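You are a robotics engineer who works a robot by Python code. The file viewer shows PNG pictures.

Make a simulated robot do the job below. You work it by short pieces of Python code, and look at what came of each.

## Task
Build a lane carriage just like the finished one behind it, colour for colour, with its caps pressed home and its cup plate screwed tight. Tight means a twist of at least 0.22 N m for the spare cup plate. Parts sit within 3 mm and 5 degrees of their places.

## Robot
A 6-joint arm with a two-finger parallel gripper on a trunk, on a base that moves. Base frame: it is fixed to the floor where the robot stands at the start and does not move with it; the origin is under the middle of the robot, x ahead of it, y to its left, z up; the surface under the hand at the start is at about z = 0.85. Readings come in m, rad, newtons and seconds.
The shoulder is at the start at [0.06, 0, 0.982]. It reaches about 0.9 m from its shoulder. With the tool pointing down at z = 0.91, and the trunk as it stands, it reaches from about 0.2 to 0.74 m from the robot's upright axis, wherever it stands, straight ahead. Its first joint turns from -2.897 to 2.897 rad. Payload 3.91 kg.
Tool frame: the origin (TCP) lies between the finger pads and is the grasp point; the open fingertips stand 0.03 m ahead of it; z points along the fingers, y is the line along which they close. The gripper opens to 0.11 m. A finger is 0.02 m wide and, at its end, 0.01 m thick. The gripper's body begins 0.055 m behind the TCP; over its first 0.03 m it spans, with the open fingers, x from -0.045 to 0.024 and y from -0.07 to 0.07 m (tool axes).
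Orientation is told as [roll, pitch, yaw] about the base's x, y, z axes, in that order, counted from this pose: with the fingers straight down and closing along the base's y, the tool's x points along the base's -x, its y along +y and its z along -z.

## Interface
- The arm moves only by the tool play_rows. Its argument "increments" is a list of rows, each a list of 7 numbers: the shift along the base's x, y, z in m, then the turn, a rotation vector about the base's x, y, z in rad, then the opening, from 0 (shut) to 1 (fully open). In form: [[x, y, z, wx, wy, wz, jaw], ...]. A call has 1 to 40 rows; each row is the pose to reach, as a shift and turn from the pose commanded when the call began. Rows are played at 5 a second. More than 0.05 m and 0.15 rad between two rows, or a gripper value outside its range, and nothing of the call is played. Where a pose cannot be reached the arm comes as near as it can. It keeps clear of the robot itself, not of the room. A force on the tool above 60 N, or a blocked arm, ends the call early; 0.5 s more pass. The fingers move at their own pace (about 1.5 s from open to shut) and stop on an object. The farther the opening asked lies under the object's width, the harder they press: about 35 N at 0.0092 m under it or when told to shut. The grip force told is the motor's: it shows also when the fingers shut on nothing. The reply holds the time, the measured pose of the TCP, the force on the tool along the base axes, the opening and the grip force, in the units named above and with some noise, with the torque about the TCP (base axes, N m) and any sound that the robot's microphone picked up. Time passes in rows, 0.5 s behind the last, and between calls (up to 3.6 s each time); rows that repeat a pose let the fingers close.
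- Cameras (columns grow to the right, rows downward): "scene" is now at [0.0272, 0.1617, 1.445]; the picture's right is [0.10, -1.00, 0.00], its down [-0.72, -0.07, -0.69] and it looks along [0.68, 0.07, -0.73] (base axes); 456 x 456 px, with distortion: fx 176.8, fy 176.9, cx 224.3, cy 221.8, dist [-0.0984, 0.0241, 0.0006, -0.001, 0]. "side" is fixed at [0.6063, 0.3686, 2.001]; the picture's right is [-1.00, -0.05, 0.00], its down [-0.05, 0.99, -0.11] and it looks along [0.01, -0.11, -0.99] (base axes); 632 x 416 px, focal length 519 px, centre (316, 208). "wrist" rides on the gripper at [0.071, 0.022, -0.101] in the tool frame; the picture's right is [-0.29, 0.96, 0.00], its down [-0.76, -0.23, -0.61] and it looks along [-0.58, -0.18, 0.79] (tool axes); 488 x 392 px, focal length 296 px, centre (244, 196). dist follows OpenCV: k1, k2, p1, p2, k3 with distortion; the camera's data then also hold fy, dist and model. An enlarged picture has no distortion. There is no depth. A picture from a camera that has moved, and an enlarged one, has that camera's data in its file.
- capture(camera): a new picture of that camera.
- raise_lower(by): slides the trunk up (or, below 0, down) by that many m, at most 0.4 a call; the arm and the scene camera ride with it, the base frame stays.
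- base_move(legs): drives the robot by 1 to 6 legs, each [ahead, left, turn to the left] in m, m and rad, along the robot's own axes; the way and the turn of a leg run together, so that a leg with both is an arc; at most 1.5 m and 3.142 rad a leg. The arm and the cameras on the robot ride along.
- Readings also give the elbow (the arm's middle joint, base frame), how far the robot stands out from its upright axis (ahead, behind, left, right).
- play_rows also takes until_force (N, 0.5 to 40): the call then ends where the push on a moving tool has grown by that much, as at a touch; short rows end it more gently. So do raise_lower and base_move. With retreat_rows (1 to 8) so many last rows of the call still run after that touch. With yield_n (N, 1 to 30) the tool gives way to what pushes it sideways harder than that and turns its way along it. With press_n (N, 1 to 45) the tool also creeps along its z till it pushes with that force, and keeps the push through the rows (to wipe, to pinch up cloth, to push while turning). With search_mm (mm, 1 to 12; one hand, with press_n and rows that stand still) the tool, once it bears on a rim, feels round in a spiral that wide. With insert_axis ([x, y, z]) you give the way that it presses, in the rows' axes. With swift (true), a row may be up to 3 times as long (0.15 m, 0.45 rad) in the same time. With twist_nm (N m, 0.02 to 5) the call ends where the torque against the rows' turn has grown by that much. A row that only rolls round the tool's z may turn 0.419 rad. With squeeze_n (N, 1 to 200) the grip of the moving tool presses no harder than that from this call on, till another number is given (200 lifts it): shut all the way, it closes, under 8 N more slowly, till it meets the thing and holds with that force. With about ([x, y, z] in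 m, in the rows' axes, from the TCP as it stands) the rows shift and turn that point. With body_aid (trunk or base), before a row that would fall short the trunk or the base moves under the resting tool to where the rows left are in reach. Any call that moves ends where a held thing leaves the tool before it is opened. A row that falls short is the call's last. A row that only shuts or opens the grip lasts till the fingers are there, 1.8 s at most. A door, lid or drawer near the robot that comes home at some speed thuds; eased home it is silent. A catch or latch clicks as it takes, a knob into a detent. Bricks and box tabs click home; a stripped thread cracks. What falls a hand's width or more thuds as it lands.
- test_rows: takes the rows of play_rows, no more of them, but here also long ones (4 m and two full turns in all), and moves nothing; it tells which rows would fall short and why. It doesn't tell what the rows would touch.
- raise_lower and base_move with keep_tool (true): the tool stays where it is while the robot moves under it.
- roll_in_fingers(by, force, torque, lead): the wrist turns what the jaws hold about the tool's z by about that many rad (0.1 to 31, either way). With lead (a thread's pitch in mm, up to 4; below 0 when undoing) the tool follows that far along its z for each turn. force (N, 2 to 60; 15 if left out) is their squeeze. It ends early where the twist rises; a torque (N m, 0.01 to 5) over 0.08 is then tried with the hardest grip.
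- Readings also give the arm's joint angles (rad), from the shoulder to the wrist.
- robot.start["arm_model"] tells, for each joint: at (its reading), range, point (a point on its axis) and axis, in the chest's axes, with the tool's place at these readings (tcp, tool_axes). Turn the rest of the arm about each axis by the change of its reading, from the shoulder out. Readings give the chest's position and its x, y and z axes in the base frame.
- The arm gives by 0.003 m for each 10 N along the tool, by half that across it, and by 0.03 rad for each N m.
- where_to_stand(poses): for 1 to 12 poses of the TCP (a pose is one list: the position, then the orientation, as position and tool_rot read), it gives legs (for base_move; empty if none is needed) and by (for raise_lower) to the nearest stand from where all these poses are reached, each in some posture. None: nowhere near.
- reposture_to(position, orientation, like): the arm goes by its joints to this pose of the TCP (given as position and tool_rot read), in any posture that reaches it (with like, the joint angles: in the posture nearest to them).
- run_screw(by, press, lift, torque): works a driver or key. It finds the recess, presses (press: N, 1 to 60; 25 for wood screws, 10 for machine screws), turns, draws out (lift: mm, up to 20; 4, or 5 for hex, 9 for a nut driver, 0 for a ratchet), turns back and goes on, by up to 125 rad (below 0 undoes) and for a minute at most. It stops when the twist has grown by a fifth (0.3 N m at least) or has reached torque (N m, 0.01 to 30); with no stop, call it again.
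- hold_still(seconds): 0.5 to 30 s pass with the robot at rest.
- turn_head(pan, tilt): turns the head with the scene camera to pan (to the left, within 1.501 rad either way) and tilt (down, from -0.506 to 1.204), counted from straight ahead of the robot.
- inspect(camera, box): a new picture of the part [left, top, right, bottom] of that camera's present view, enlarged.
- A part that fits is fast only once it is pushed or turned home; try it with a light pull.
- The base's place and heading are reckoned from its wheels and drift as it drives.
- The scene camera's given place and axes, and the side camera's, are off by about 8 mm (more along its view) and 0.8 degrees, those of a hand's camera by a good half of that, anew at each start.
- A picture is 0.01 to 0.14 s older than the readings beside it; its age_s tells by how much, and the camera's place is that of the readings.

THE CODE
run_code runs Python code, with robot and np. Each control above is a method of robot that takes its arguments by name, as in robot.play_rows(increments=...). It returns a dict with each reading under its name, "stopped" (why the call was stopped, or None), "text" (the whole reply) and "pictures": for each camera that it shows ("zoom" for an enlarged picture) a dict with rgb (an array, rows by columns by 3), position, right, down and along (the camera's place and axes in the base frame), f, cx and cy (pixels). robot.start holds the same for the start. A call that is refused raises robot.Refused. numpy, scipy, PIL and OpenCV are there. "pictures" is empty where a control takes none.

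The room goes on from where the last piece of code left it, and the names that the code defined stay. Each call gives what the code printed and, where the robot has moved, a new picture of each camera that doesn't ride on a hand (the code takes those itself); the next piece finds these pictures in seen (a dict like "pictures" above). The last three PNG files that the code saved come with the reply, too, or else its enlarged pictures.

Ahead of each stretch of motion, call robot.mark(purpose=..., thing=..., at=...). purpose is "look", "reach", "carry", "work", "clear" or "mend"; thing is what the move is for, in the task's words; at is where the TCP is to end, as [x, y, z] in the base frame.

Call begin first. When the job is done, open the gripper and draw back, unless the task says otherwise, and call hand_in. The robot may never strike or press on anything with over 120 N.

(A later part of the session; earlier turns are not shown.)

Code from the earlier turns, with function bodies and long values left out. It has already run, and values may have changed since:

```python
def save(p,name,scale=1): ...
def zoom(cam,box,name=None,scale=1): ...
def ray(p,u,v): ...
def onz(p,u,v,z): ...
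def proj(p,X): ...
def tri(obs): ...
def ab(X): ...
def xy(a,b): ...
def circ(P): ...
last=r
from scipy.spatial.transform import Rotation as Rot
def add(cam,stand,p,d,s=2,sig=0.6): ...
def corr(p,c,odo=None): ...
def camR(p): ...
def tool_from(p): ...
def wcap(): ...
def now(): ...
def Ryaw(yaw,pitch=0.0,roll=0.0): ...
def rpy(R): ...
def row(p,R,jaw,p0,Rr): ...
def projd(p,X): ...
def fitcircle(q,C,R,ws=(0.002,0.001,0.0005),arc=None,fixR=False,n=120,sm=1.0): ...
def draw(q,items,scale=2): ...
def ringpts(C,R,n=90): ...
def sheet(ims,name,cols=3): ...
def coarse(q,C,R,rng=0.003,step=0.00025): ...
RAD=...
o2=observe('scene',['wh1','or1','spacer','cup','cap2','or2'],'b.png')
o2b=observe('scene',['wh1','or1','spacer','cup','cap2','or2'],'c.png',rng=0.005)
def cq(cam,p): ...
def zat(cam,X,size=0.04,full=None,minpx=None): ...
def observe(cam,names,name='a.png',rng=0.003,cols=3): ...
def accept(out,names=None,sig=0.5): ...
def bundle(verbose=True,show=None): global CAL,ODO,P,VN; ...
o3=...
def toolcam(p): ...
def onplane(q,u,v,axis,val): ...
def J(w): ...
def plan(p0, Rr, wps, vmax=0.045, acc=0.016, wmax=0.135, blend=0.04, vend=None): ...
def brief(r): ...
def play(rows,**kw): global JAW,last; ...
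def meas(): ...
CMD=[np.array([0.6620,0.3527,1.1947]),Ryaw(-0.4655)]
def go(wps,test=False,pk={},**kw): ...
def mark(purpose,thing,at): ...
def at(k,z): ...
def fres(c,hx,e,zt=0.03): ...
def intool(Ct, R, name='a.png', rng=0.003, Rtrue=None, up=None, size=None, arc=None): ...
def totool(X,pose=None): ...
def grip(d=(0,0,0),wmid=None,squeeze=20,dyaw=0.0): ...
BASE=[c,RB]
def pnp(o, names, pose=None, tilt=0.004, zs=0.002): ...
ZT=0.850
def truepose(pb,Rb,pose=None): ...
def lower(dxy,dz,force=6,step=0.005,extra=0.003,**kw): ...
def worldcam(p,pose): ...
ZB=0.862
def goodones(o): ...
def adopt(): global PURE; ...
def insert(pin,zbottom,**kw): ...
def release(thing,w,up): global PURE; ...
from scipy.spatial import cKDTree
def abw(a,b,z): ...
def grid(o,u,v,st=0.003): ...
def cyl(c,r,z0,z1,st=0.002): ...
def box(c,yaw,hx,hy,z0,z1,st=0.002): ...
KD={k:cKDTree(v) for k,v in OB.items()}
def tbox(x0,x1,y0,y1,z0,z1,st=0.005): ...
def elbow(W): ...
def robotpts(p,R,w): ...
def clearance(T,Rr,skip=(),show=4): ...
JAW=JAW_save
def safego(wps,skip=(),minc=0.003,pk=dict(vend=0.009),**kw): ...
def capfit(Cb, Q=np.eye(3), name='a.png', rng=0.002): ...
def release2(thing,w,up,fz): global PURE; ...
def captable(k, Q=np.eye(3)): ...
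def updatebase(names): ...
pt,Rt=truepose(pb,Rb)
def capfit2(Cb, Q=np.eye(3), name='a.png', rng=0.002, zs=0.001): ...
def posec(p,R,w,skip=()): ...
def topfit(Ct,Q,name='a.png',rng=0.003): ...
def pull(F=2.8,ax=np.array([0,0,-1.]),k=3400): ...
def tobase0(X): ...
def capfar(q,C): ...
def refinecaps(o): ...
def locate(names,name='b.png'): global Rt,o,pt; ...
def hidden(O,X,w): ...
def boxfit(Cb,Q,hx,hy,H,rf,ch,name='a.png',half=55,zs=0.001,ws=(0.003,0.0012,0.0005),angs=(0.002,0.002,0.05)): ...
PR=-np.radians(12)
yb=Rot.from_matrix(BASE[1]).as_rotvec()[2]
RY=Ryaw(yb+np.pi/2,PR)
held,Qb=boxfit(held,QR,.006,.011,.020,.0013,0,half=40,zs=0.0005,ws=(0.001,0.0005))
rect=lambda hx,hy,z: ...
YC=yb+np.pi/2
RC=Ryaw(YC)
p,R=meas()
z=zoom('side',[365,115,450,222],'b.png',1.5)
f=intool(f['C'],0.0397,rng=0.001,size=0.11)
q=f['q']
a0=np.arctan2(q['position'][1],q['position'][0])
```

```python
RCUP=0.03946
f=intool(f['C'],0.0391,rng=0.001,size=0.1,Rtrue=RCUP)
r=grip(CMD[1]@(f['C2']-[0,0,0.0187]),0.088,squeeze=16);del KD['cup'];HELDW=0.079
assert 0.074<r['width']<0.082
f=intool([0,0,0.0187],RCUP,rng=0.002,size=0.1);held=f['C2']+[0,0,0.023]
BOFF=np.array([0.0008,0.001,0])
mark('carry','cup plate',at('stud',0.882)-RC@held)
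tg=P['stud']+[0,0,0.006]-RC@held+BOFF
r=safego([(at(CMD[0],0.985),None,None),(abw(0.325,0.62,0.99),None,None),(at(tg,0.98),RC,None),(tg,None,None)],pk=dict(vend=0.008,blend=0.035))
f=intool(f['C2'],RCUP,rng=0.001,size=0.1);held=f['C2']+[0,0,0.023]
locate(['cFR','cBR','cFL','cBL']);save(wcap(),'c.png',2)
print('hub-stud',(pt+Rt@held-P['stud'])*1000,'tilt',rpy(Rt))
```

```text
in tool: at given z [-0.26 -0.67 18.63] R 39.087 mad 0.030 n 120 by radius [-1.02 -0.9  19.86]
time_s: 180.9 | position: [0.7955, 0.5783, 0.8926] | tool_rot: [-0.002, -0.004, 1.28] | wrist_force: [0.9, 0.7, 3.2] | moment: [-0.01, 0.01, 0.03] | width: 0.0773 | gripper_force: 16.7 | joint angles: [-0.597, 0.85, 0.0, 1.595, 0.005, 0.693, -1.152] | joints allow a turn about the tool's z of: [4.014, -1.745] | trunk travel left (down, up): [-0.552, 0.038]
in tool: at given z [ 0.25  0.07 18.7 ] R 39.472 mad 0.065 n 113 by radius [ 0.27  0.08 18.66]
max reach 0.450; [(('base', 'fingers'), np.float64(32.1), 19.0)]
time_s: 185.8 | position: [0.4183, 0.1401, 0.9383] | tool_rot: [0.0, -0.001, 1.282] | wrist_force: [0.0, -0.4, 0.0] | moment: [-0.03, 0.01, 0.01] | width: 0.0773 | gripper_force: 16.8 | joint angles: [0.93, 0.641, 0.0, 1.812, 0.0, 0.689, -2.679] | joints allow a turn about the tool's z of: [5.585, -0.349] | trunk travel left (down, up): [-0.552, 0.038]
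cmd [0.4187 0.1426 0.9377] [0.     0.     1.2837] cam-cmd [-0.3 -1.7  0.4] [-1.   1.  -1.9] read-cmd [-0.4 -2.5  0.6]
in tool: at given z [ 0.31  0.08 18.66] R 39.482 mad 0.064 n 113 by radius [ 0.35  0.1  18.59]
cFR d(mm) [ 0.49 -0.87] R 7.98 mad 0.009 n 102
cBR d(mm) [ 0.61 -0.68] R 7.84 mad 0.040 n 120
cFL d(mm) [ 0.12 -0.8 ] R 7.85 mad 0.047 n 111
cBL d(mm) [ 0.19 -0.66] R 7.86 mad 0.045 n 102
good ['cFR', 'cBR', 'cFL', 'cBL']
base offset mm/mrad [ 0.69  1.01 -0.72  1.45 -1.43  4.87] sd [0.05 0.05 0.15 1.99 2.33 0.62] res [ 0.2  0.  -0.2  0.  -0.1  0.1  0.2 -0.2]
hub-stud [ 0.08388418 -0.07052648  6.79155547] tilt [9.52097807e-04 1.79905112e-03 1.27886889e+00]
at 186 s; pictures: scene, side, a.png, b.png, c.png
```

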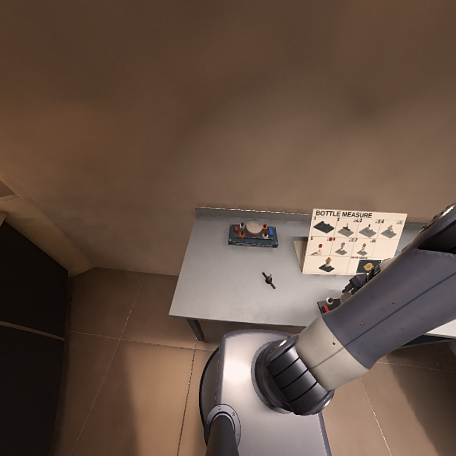

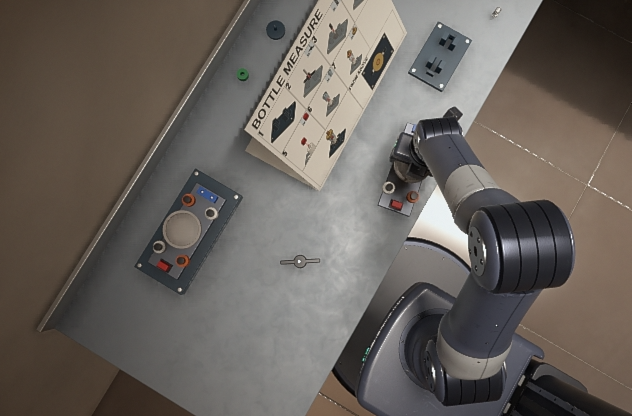

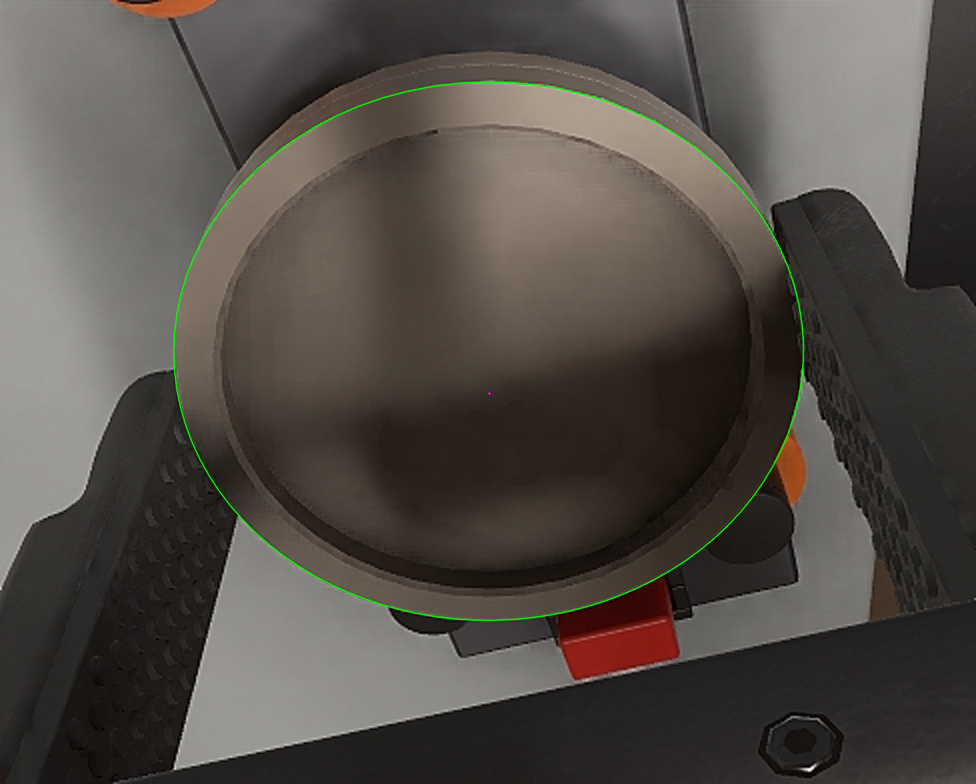

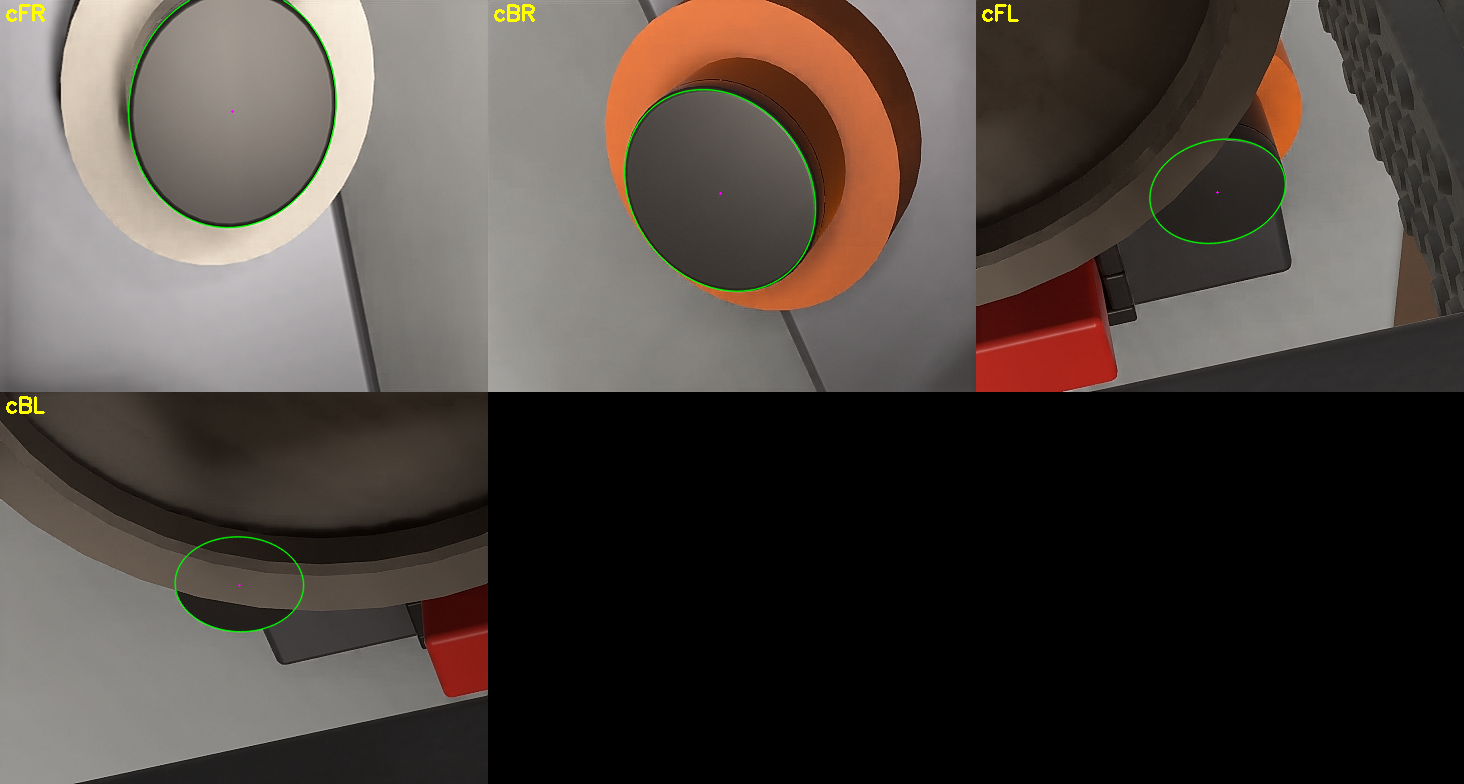

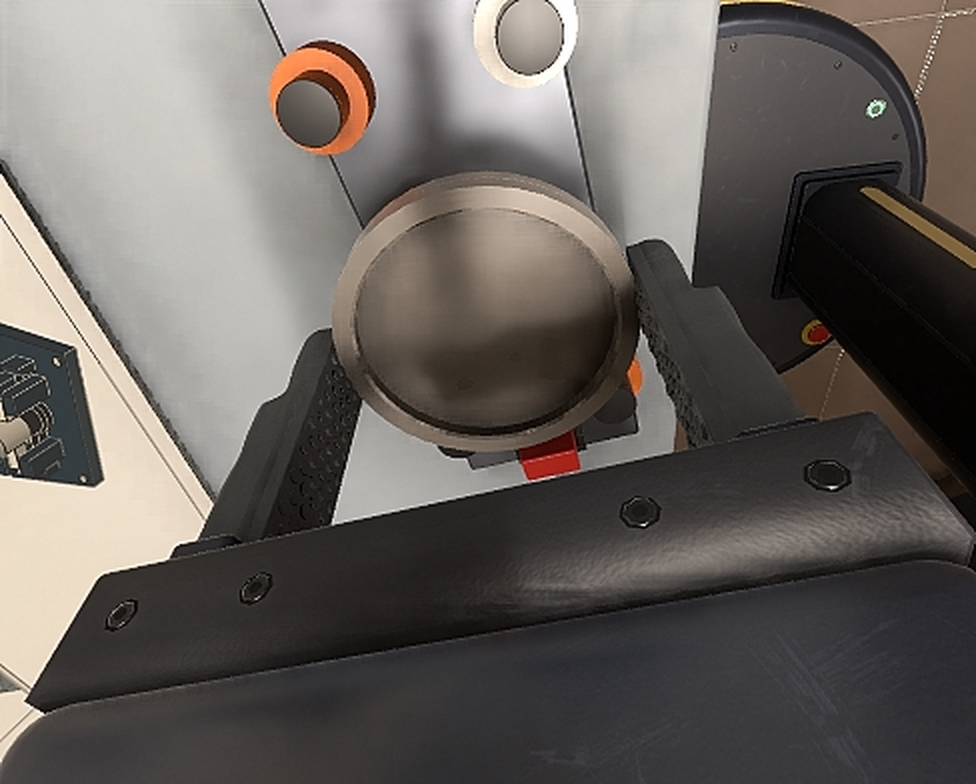

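```python
adopt()
r=lower(np.zeros(2),(pt+Rt@held)[2]-0.880,force=5,step=0.003,extra=0.002)
f=intool(f['C2'],RCUP,rng=0.001,size=0.1);held=f['C2']+[0,0,0.023]
locate(['cFR','cBR','cFL','cBL']);save(wcap(),'c.png',2)
print('hub-stud',(pt+Rt@held-P['stud'])*1000,'tilt',rpy(Rt),'cup top',(pt+Rt@f['C2'])[2])
```

```text
time_s: 187.6 | position: [0.4188, 0.1407, 0.9285] | tool_rot: [0.002, 0.0, 1.281] | wrist_force: [-0.2, 0.6, -2.3] | moment: [-0.02, 0.05, -0.02] | width: 0.0773 | gripper_force: 17.3 | joint angles: [0.93, 0.668, 0.0, 1.815, -0.002, 0.658, -2.676] | joints allow a turn about the tool's z of: [5.585, -0.349] | trunk travel left (down, up): [-0.552, 0.038] | stopped in row 6: the force on the tool changed by as much as was asked; the commanded pose now lies on the row's line, as far along as the tool got
stopped: stopped in row 6: the force on the tool changed by as much as was asked; the commanded pose now lies on the row's line, as far along as the tool got | went down 10.8 of 16.8 mm xy dev [ 0.5 -0.1  0. ]
in tool: at given z [ 0.46  0.13 18.59] R 39.388 mad 0.039 n 112 by radius [ 0.31  0.08 18.82]
cFR d(mm) [0.63 0.45] R 7.97 mad 0.012 n 120
cBR d(mm) [0.77 0.68] R 7.84 mad 0.041 n 120
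cFL d(mm) [0.24 0.58] R 7.88 mad 0.027 n 115
cBL d(mm) [0.29 0.78] R 7.93 mad 0.023 n 114
good ['cFR', 'cBR', 'cFL', 'cBL']
base offset mm/mrad [ 0.19  0.01  0.61  1.4  -2.57  4.93] sd [0.05 0.05 0.14 1.87 2.36 0.62] res [ 0.1  0.2 -0.2 -0.1  0.1  0.1  0.  -0.2]
hub-stud [-0.0881213  -0.0454556  -4.84649105] tilt [0.0020673  0.00207205 1.27880679] cup top 0.908186481133936
at 188 s; pictures: scene, side, a.png, b.png, c.png
```

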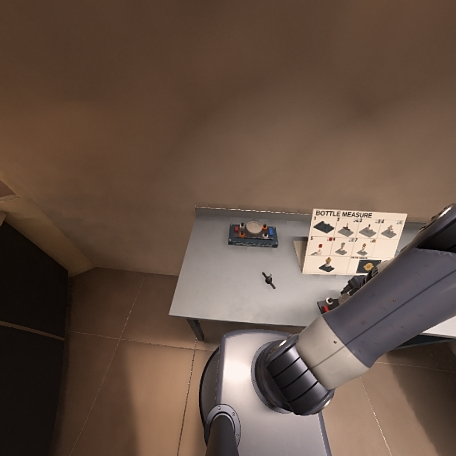

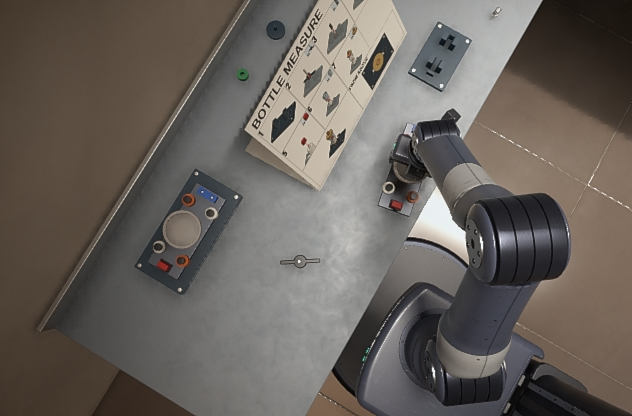

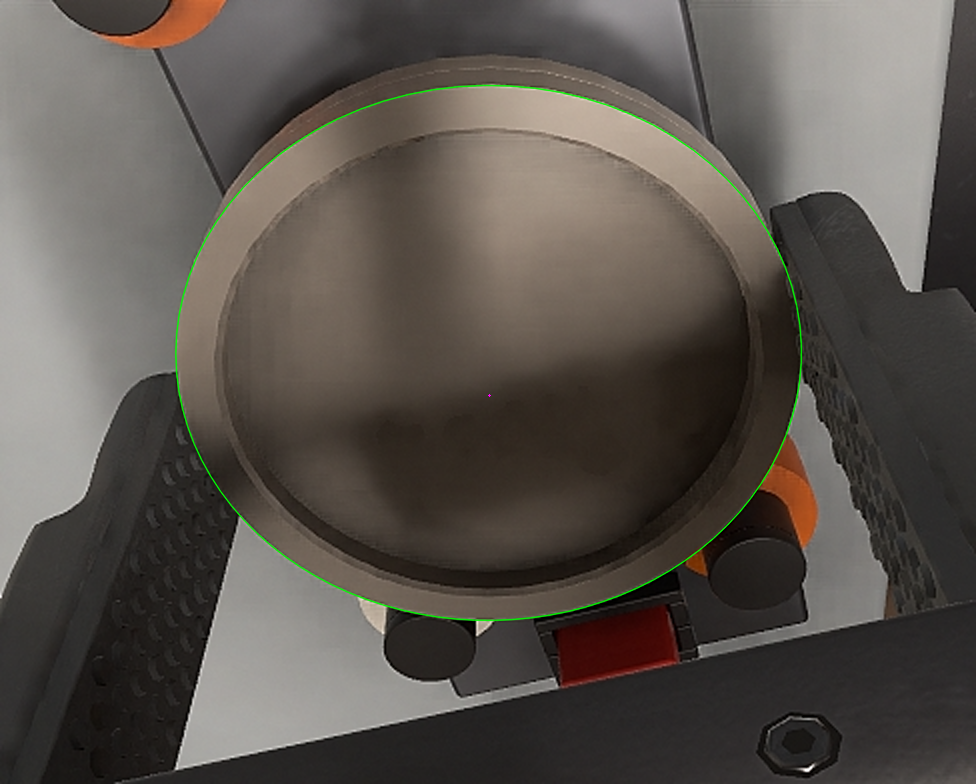

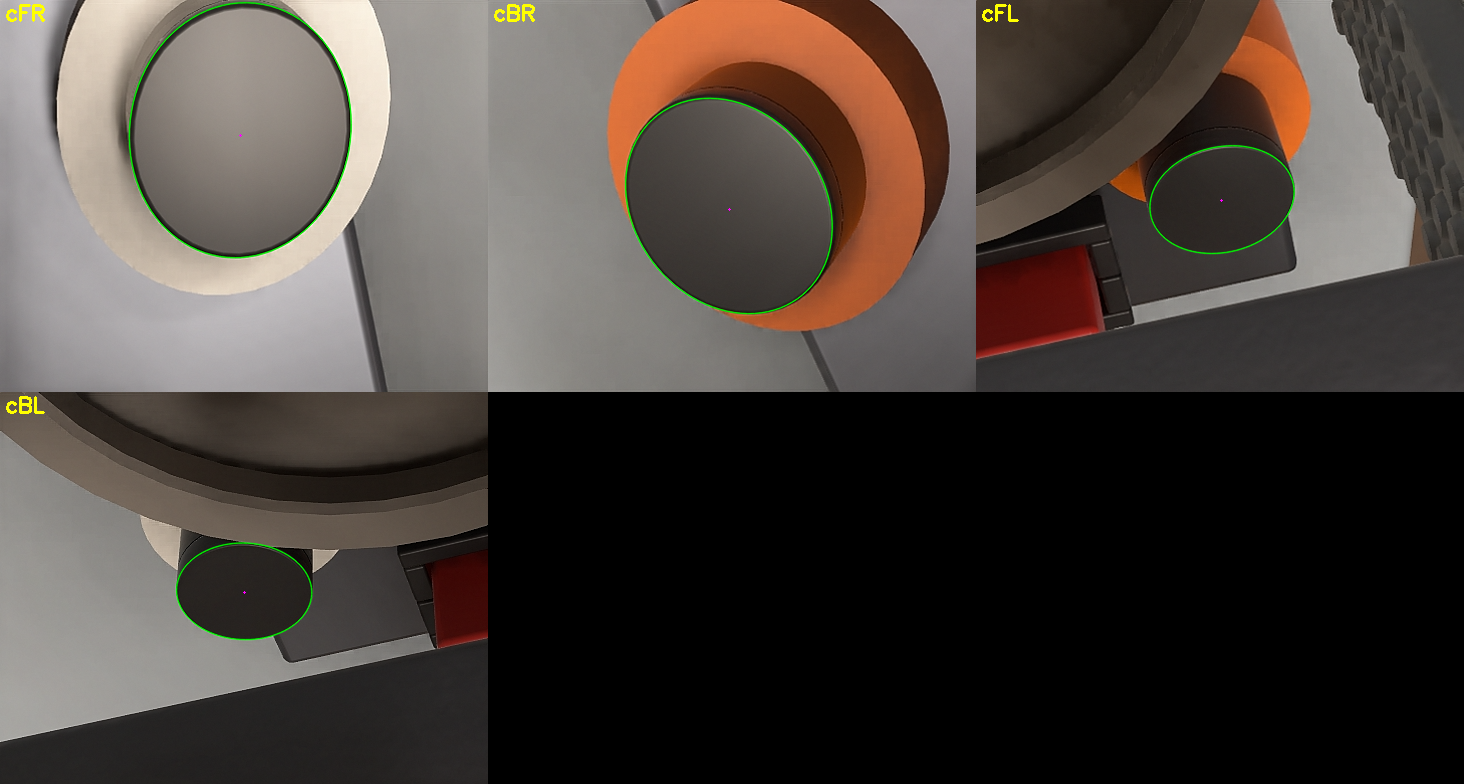

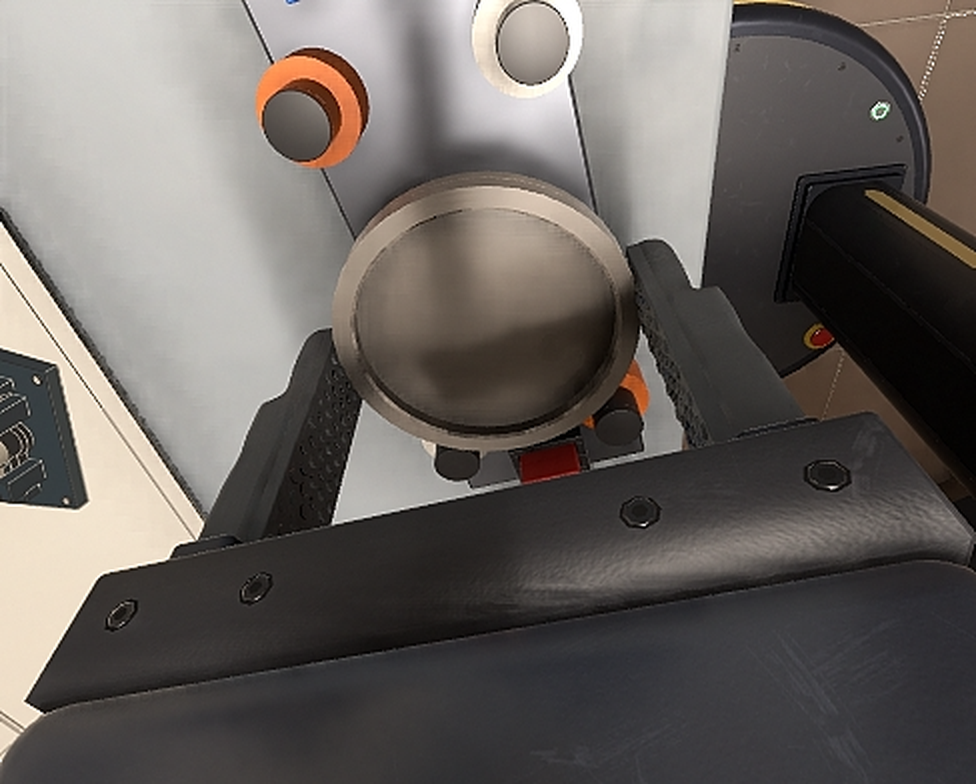

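```python
adopt();mark('work','cup plate',CMD[0]-[0,0,0.005])
def turnrows(total,step=0.35):
    a=[0.12,0.35]
    while a[-1]<total-1e-6: a.append(min(total,a[-1]+step))
    return np.array(a)
def cupstate(name='c.png'):
    global f,held
    p,R=meas();CMD[1]=Ryaw(rpy(R)[2]);CMD[0]=at(CMD[0],p[2])
    f=intool(f['C2'],RCUP,rng=0.0015,size=0.1);held=f['C2']+[0,0,0.023]
    locate(['cFR','cBR','cFL','cBL']);save(wcap(),name,2)
    print('hub-stud',(pt+Rt@held-P['stud'])*1000,'tilt',rpy(Rt),'cup top',(pt+Rt@f['C2'])[2])
rows=[[0,0,0,0,0,-a,0] for a in turnrows(5.5)]
print(robot.test_rows(increments=[[float(v) for v in a] for a in rows])['text'])
ab_=CMD[1]@(held*[1,1,0])
try: r=play(rows,press_n=4,twist_nm=0.15,about=[float(v) for v in ab_])
except robot.Refused as e:
    print('refused',e);r=play(rows,press_n=4,twist_nm=0.15)
cupstate()
```

```text
every row is in reach
time_s: 191.4 | position: [0.4192, 0.1402, 0.925] | tool_rot: [0.002, 0.001, 2.071] | wrist_force: [-2.5, -0.4, 1.9] | moment: [0.05, 0.01, 0.04] | width: 0.0773 | gripper_force: 17.3 | joint angles: [0.929, 0.67, 0.0, 1.817, -0.003, 0.653, 2.822] | joints allow a turn about the tool's z of: [0.175, -5.76] | trunk travel left (down, up): [-0.552, 0.038]
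in tool: at given z [ 0.29  0.09 18.82] R 39.482 mad 0.043 n 109 by radius [ 0.33  0.1  18.75]
cFR d(mm) [1.16 0.96] R 7.83 mad 0.040 n 119
cBR d(mm) [1.32 0.89] R 7.98 mad 0.012 n 104
cFL d(mm) [1.27 1.03] R 7.88 mad 0.023 n 117
cBL d(mm) [-2.28  3.29] R 7.97 mad 0.167 n 88
good ['cFR', 'cBR', 'cFL']
base offset mm/mrad [ 0.19 -0.01 -0.42  3.23 -0.88  1.28] sd [0.06 0.07 0.21 2.35 3.89 0.76] res [ 0.2  0.1 -0.2 -0.  -0.  -0.1]
hub-stud [-0.04345962 -0.10256547 -5.9689506 ] tilt [0.0023186  0.00241807 2.06870592] cup top 0.9070639910397954
at 191 s; pictures: scene, side, a.png, b.png, c.png
```

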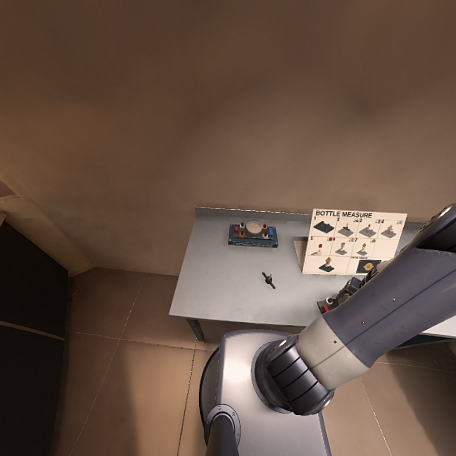

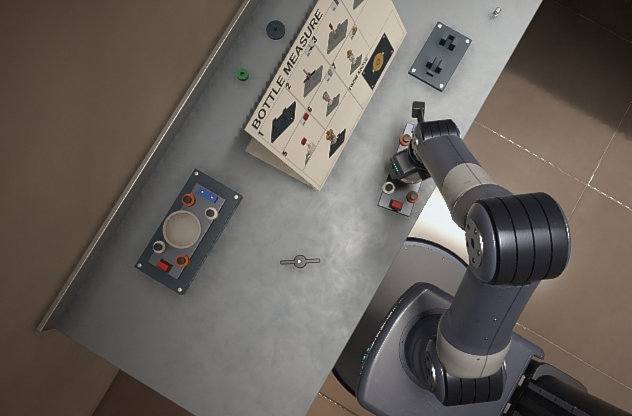

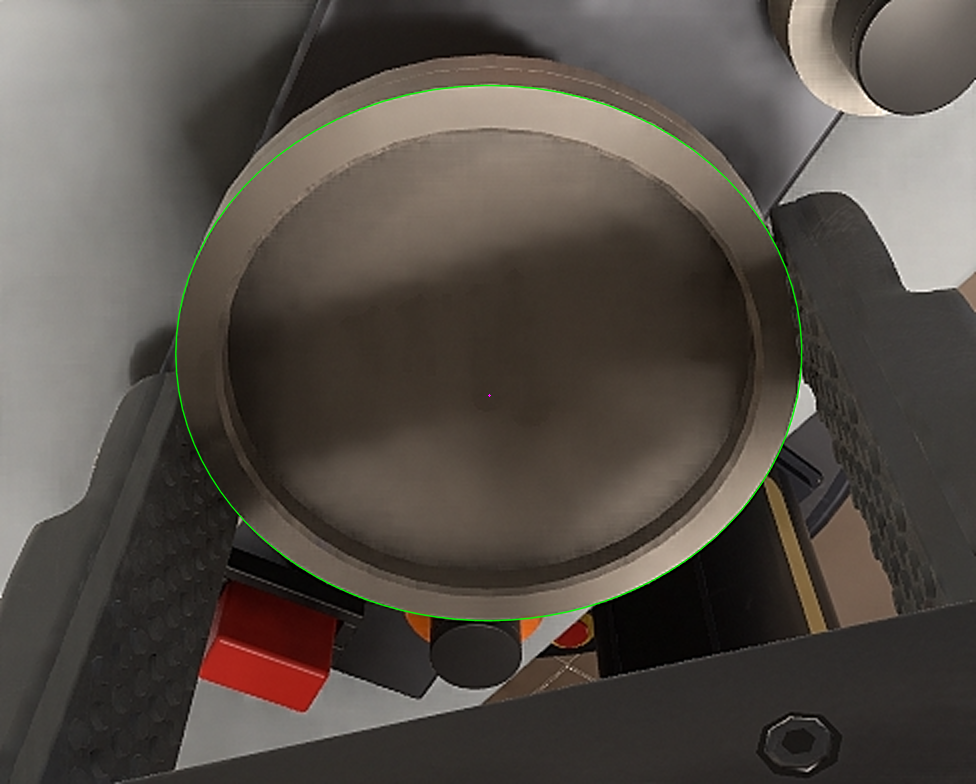

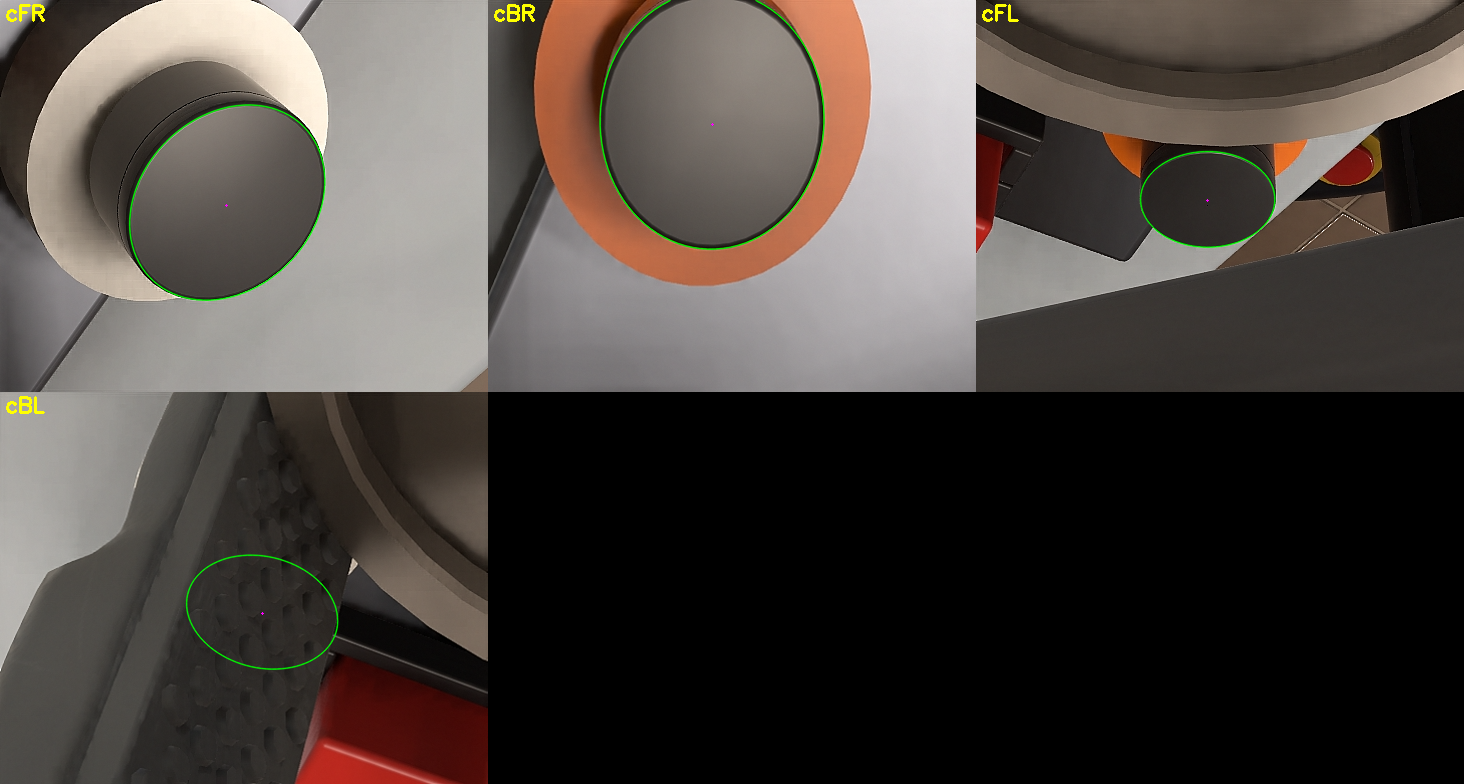

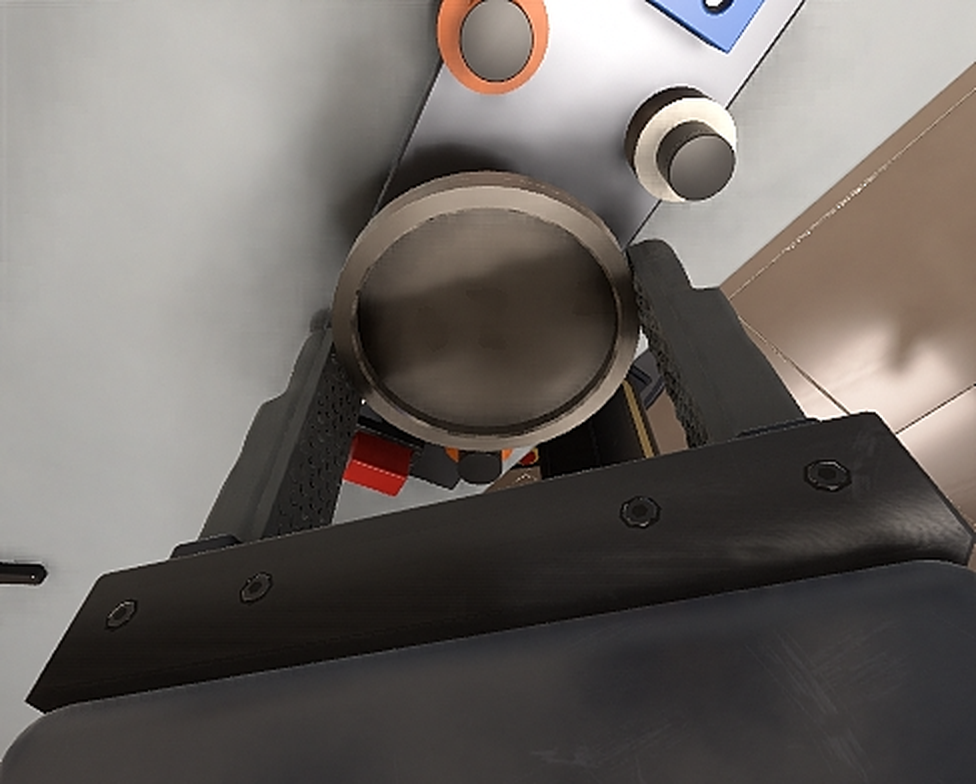

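```python
import inspect as _i
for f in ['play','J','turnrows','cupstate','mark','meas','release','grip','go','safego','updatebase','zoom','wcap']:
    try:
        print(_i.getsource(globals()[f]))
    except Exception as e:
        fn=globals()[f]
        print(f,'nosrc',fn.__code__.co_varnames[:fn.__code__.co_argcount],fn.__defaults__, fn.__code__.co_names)
print(CMD, JAW, held)
print(last['text'])
```

```text
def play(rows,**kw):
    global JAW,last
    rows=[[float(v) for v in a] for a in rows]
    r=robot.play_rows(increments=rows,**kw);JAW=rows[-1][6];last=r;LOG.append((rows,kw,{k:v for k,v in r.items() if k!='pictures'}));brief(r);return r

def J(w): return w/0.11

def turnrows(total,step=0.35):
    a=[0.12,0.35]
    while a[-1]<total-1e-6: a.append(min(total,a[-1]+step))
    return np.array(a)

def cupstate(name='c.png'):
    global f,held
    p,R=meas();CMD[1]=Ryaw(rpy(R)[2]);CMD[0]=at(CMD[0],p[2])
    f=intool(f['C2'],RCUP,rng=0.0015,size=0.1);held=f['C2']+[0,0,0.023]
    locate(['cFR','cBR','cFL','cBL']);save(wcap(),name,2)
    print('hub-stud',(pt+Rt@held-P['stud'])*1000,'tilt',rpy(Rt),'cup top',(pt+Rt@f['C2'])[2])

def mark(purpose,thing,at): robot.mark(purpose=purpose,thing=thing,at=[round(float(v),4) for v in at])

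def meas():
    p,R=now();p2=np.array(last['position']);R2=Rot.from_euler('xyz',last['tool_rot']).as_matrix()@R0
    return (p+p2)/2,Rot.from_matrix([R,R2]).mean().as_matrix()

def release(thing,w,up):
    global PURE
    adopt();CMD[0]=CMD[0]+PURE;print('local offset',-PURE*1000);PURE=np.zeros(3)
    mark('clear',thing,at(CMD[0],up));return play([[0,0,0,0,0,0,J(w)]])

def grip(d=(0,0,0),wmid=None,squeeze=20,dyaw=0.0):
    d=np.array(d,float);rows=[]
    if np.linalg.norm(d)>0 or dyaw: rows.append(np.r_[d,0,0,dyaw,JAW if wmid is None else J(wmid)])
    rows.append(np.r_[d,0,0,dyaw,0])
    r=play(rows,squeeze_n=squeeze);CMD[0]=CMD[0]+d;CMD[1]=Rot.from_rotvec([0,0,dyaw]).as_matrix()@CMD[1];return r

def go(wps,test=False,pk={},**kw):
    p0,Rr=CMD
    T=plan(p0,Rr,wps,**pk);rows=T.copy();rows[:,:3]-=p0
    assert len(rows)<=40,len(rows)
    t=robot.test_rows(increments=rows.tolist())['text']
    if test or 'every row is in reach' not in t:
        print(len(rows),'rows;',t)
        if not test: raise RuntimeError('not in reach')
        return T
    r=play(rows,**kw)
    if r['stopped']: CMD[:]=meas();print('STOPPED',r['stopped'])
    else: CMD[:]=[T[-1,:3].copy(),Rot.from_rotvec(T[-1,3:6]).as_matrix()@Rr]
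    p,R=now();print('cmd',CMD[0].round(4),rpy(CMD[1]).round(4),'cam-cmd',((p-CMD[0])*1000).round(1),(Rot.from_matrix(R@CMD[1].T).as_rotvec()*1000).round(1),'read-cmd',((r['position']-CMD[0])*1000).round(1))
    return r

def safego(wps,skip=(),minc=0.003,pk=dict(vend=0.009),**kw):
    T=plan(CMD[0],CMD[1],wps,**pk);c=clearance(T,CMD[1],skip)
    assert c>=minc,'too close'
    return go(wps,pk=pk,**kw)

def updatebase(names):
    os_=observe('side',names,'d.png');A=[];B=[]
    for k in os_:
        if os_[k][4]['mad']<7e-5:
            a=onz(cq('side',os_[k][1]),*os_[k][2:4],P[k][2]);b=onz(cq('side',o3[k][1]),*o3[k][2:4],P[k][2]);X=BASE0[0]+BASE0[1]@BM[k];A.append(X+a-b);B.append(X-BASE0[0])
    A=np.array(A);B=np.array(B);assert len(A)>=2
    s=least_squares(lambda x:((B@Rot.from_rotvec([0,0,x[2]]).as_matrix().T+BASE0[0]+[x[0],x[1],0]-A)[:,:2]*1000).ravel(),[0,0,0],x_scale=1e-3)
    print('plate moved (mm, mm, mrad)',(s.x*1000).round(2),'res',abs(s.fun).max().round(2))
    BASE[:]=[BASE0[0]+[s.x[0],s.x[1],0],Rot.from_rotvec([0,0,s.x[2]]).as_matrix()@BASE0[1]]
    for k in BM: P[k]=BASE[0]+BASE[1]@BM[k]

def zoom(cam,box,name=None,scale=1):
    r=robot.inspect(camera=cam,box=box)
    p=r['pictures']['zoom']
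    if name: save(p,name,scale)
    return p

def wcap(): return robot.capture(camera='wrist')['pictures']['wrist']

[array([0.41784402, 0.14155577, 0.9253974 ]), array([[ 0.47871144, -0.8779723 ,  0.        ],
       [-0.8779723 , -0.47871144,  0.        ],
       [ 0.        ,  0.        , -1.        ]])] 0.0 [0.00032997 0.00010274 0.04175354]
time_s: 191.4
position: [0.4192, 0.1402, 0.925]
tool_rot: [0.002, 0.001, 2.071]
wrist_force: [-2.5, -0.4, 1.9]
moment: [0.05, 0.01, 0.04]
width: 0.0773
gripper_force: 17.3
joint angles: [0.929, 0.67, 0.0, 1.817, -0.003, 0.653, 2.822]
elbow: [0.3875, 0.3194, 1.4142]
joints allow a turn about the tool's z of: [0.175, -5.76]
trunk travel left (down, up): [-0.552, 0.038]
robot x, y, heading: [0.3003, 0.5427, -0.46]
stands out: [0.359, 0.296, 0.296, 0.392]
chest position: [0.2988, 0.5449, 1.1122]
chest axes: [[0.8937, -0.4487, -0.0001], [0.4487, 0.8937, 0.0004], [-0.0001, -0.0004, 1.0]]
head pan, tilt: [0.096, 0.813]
at 191 s; pictures: none, as the robot has not moved
```

```python
def backstroke(tot=5.6,sq=16):
    ab_=CMD[1]@(held*[1,1,0])
    mark('work','cup plate',CMD[0])
    a=[0.15,0.45]
    n=int(np.ceil((tot-0.45-0.45)/0.41))
    a+=list(np.linspace(0.45,tot-0.45,n+1)[1:])+[tot-0.15,tot]
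    rows=[[0,0,0,0,0,0,J(0.087)]]+[[0,0,0,0,0,x,J(0.087)] for x in a]
    t=robot.test_rows(increments=[[float(v) for v in r] for r in rows])['text'];print(t)
    assert 'every row is in reach' in t
    rows.append([0,0,0,0,0,tot,0])
    r=play(rows,about=[float(v) for v in ab_],squeeze_n=sq)
    c=CMD[0]+ab_;Rz=Rot.from_rotvec([0,0,tot]).as_matrix();CMD[0]=c-Rz@ab_;CMD[1]=Rz@CMD[1]
    return r
r=backstroke()
print(r['text'])
save(wcap(),'c.png',2)
```

```text
every row is in reach
time_s: 196.4 | position: [0.4195, 0.1405, 0.9236] | tool_rot: [0.001, -0.003, 1.388] | wrist_force: [-4.3, 2.5, 5.0] | moment: [0.01, 0.06, -0.07] | width: 0.0779 | gripper_force: 13.5 | joint angles: [0.929, 0.675, 0.0, 1.815, -0.002, 0.654, -2.779] | joints allow a turn about the tool's z of: [5.76, -0.175] | trunk travel left (down, up): [-0.552, 0.038]
time_s: 196.4
position: [0.4195, 0.1405, 0.9236]
tool_rot: [0.001, -0.003, 1.388]
wrist_force: [-4.3, 2.5, 5.0]
moment: [0.01, 0.06, -0.07]
width: 0.0779
gripper_force: 13.5
joint angles: [0.929, 0.675, 0.0, 1.815, -0.002, 0.654, -2.779]
elbow: [0.3871, 0.3166, 1.417]
joints allow a turn about the tool's z of: [5.76, -0.175]
trunk travel left (down, up): [-0.552, 0.038]
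robot x, y, heading: [0.3003, 0.5427, -0.46]
stands out: [0.35, 0.296, 0.296, 0.409]
chest position: [0.2987, 0.545, 1.1122]
chest axes: [[0.8937, -0.4487, 0.0], [0.4487, 0.8937, 0.0003], [-0.0001, -0.0003, 1.0]]
head pan, tilt: [0.096, 0.813]
at 196 s; pictures: scene, side, c.png
```

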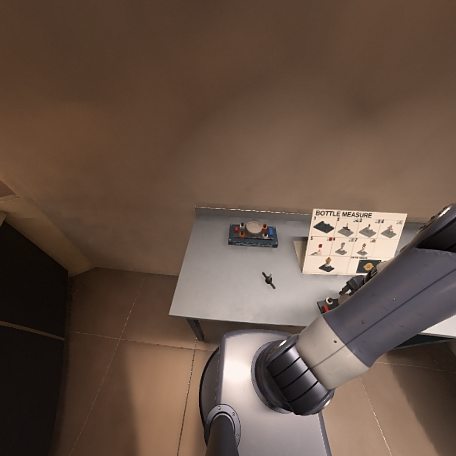

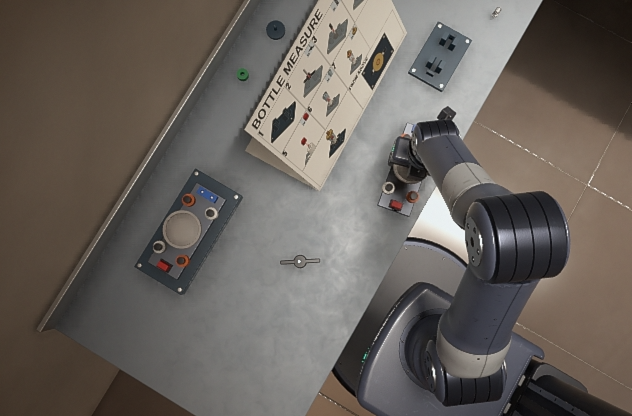

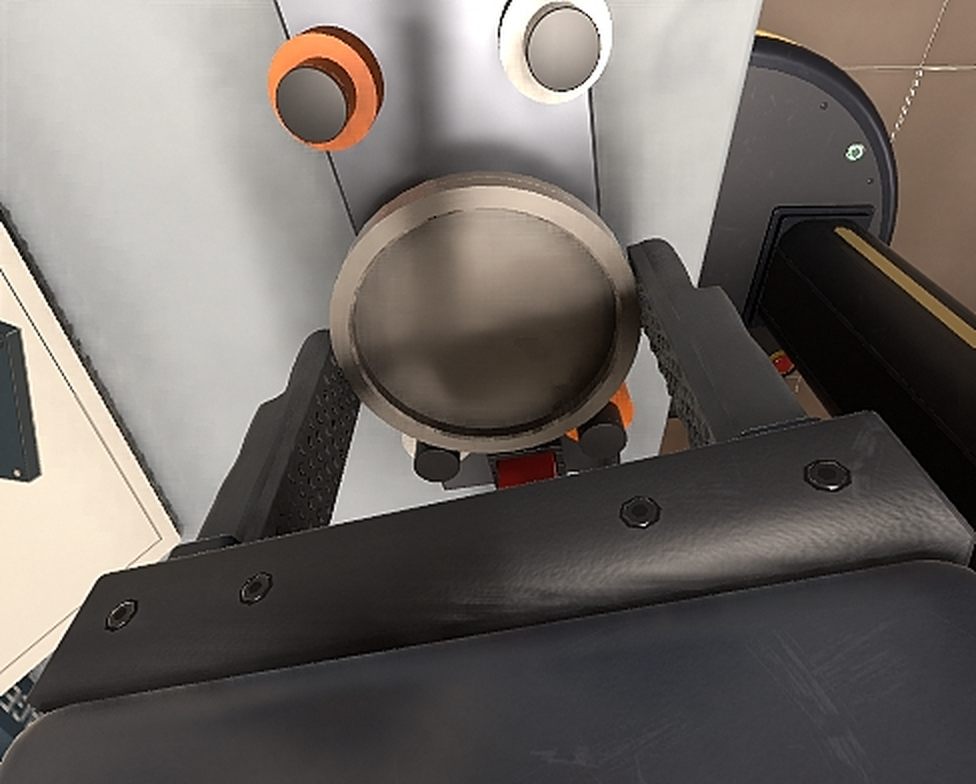

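```python
cupstate()
print(CMD[0],pt,held,f['C2'])
```

```text
Traceback (most recent call last):
  File "code79", line 1, in <module>
    cupstate()
    ~~~~~~~~^^
  File "code76", line 10, in cupstate
    f=intool(f['C2'],RCUP,rng=0.0015,size=0.1);held=f['C2']+[0,0,0.023]
             ~^^^^^^
TypeError: string indices must be integers, not 'str'
at 196 s; pictures: none, as the robot has not moved
```

```python
f={'C2':held-[0,0,0.023]-[0,0,0.0018]}
cupstate();cupstate()
print(CMD[0],pt,held,f['C2'])
```

```text
in tool: at given z [ 1.11  0.14 16.95] R 39.313 mad 0.041 n 111 by radius [ 0.82  0.06 17.43]
cFR d(mm) [ 1.31 -0.34] R 7.88 mad 0.057 n 120
cBR d(mm) [ 1.8  -0.42] R 7.89 mad 0.042 n 120
cFL d(mm) [1.25 0.2 ] R 7.92 mad 0.024 n 115
cBL d(mm) [1.64 0.31] R 7.94 mad 0.027 n 117
good ['cFR', 'cBR', 'cFL', 'cBL']
base offset mm/mrad [ 0.11 -0.68  0.   -1.85 -2.15  2.96] sd [0.04 0.05 0.14 1.87 2.33 0.6 ] res [-0.1 -0.   0.  -0.1 -0.1  0.3  0.2 -0.2]
hub-stud [-0.01273794  0.09022277 -6.20327876] tilt [ 0.00245087 -0.00142084  1.38438075] cup top 0.9068296996573866
in tool: at given z [ 0.83  0.05 17.43] R 39.462 mad 0.043 n 115 by radius [ 0.83  0.05 17.42]
cFR d(mm) [ 1.32 -0.34] R 7.88 mad 0.049 n 120
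cBR d(mm) [ 1.8  -0.42] R 7.89 mad 0.041 n 120
cFL d(mm) [1.25 0.2 ] R 7.92 mad 0.025 n 115
cBL d(mm) [1.64 0.31] R 7.94 mad 0.028 n 117
good ['cFR', 'cBR', 'cFL', 'cBL']
base offset mm/mrad [ 0.11 -0.68  0.01 -1.82 -2.1   2.97] sd [0.04 0.05 0.14 1.86 2.32 0.6 ] res [-0.1 -0.   0.  -0.1 -0.1  0.3  0.2 -0.2]
hub-stud [-0.00998347  0.07795762 -6.19863311] tilt [ 0.00239523 -0.00140653  1.38437851] cup top 0.906834348871807
[0.41807315 0.14152248 0.92426414] [0.41804102 0.14213378 0.92425982] [8.30180292e-04 5.01546140e-05 4.04244876e-02] [8.30180292e-04 5.01546140e-05 1.74244876e-02]
at 196 s; pictures: a.png, b.png, c.png
```

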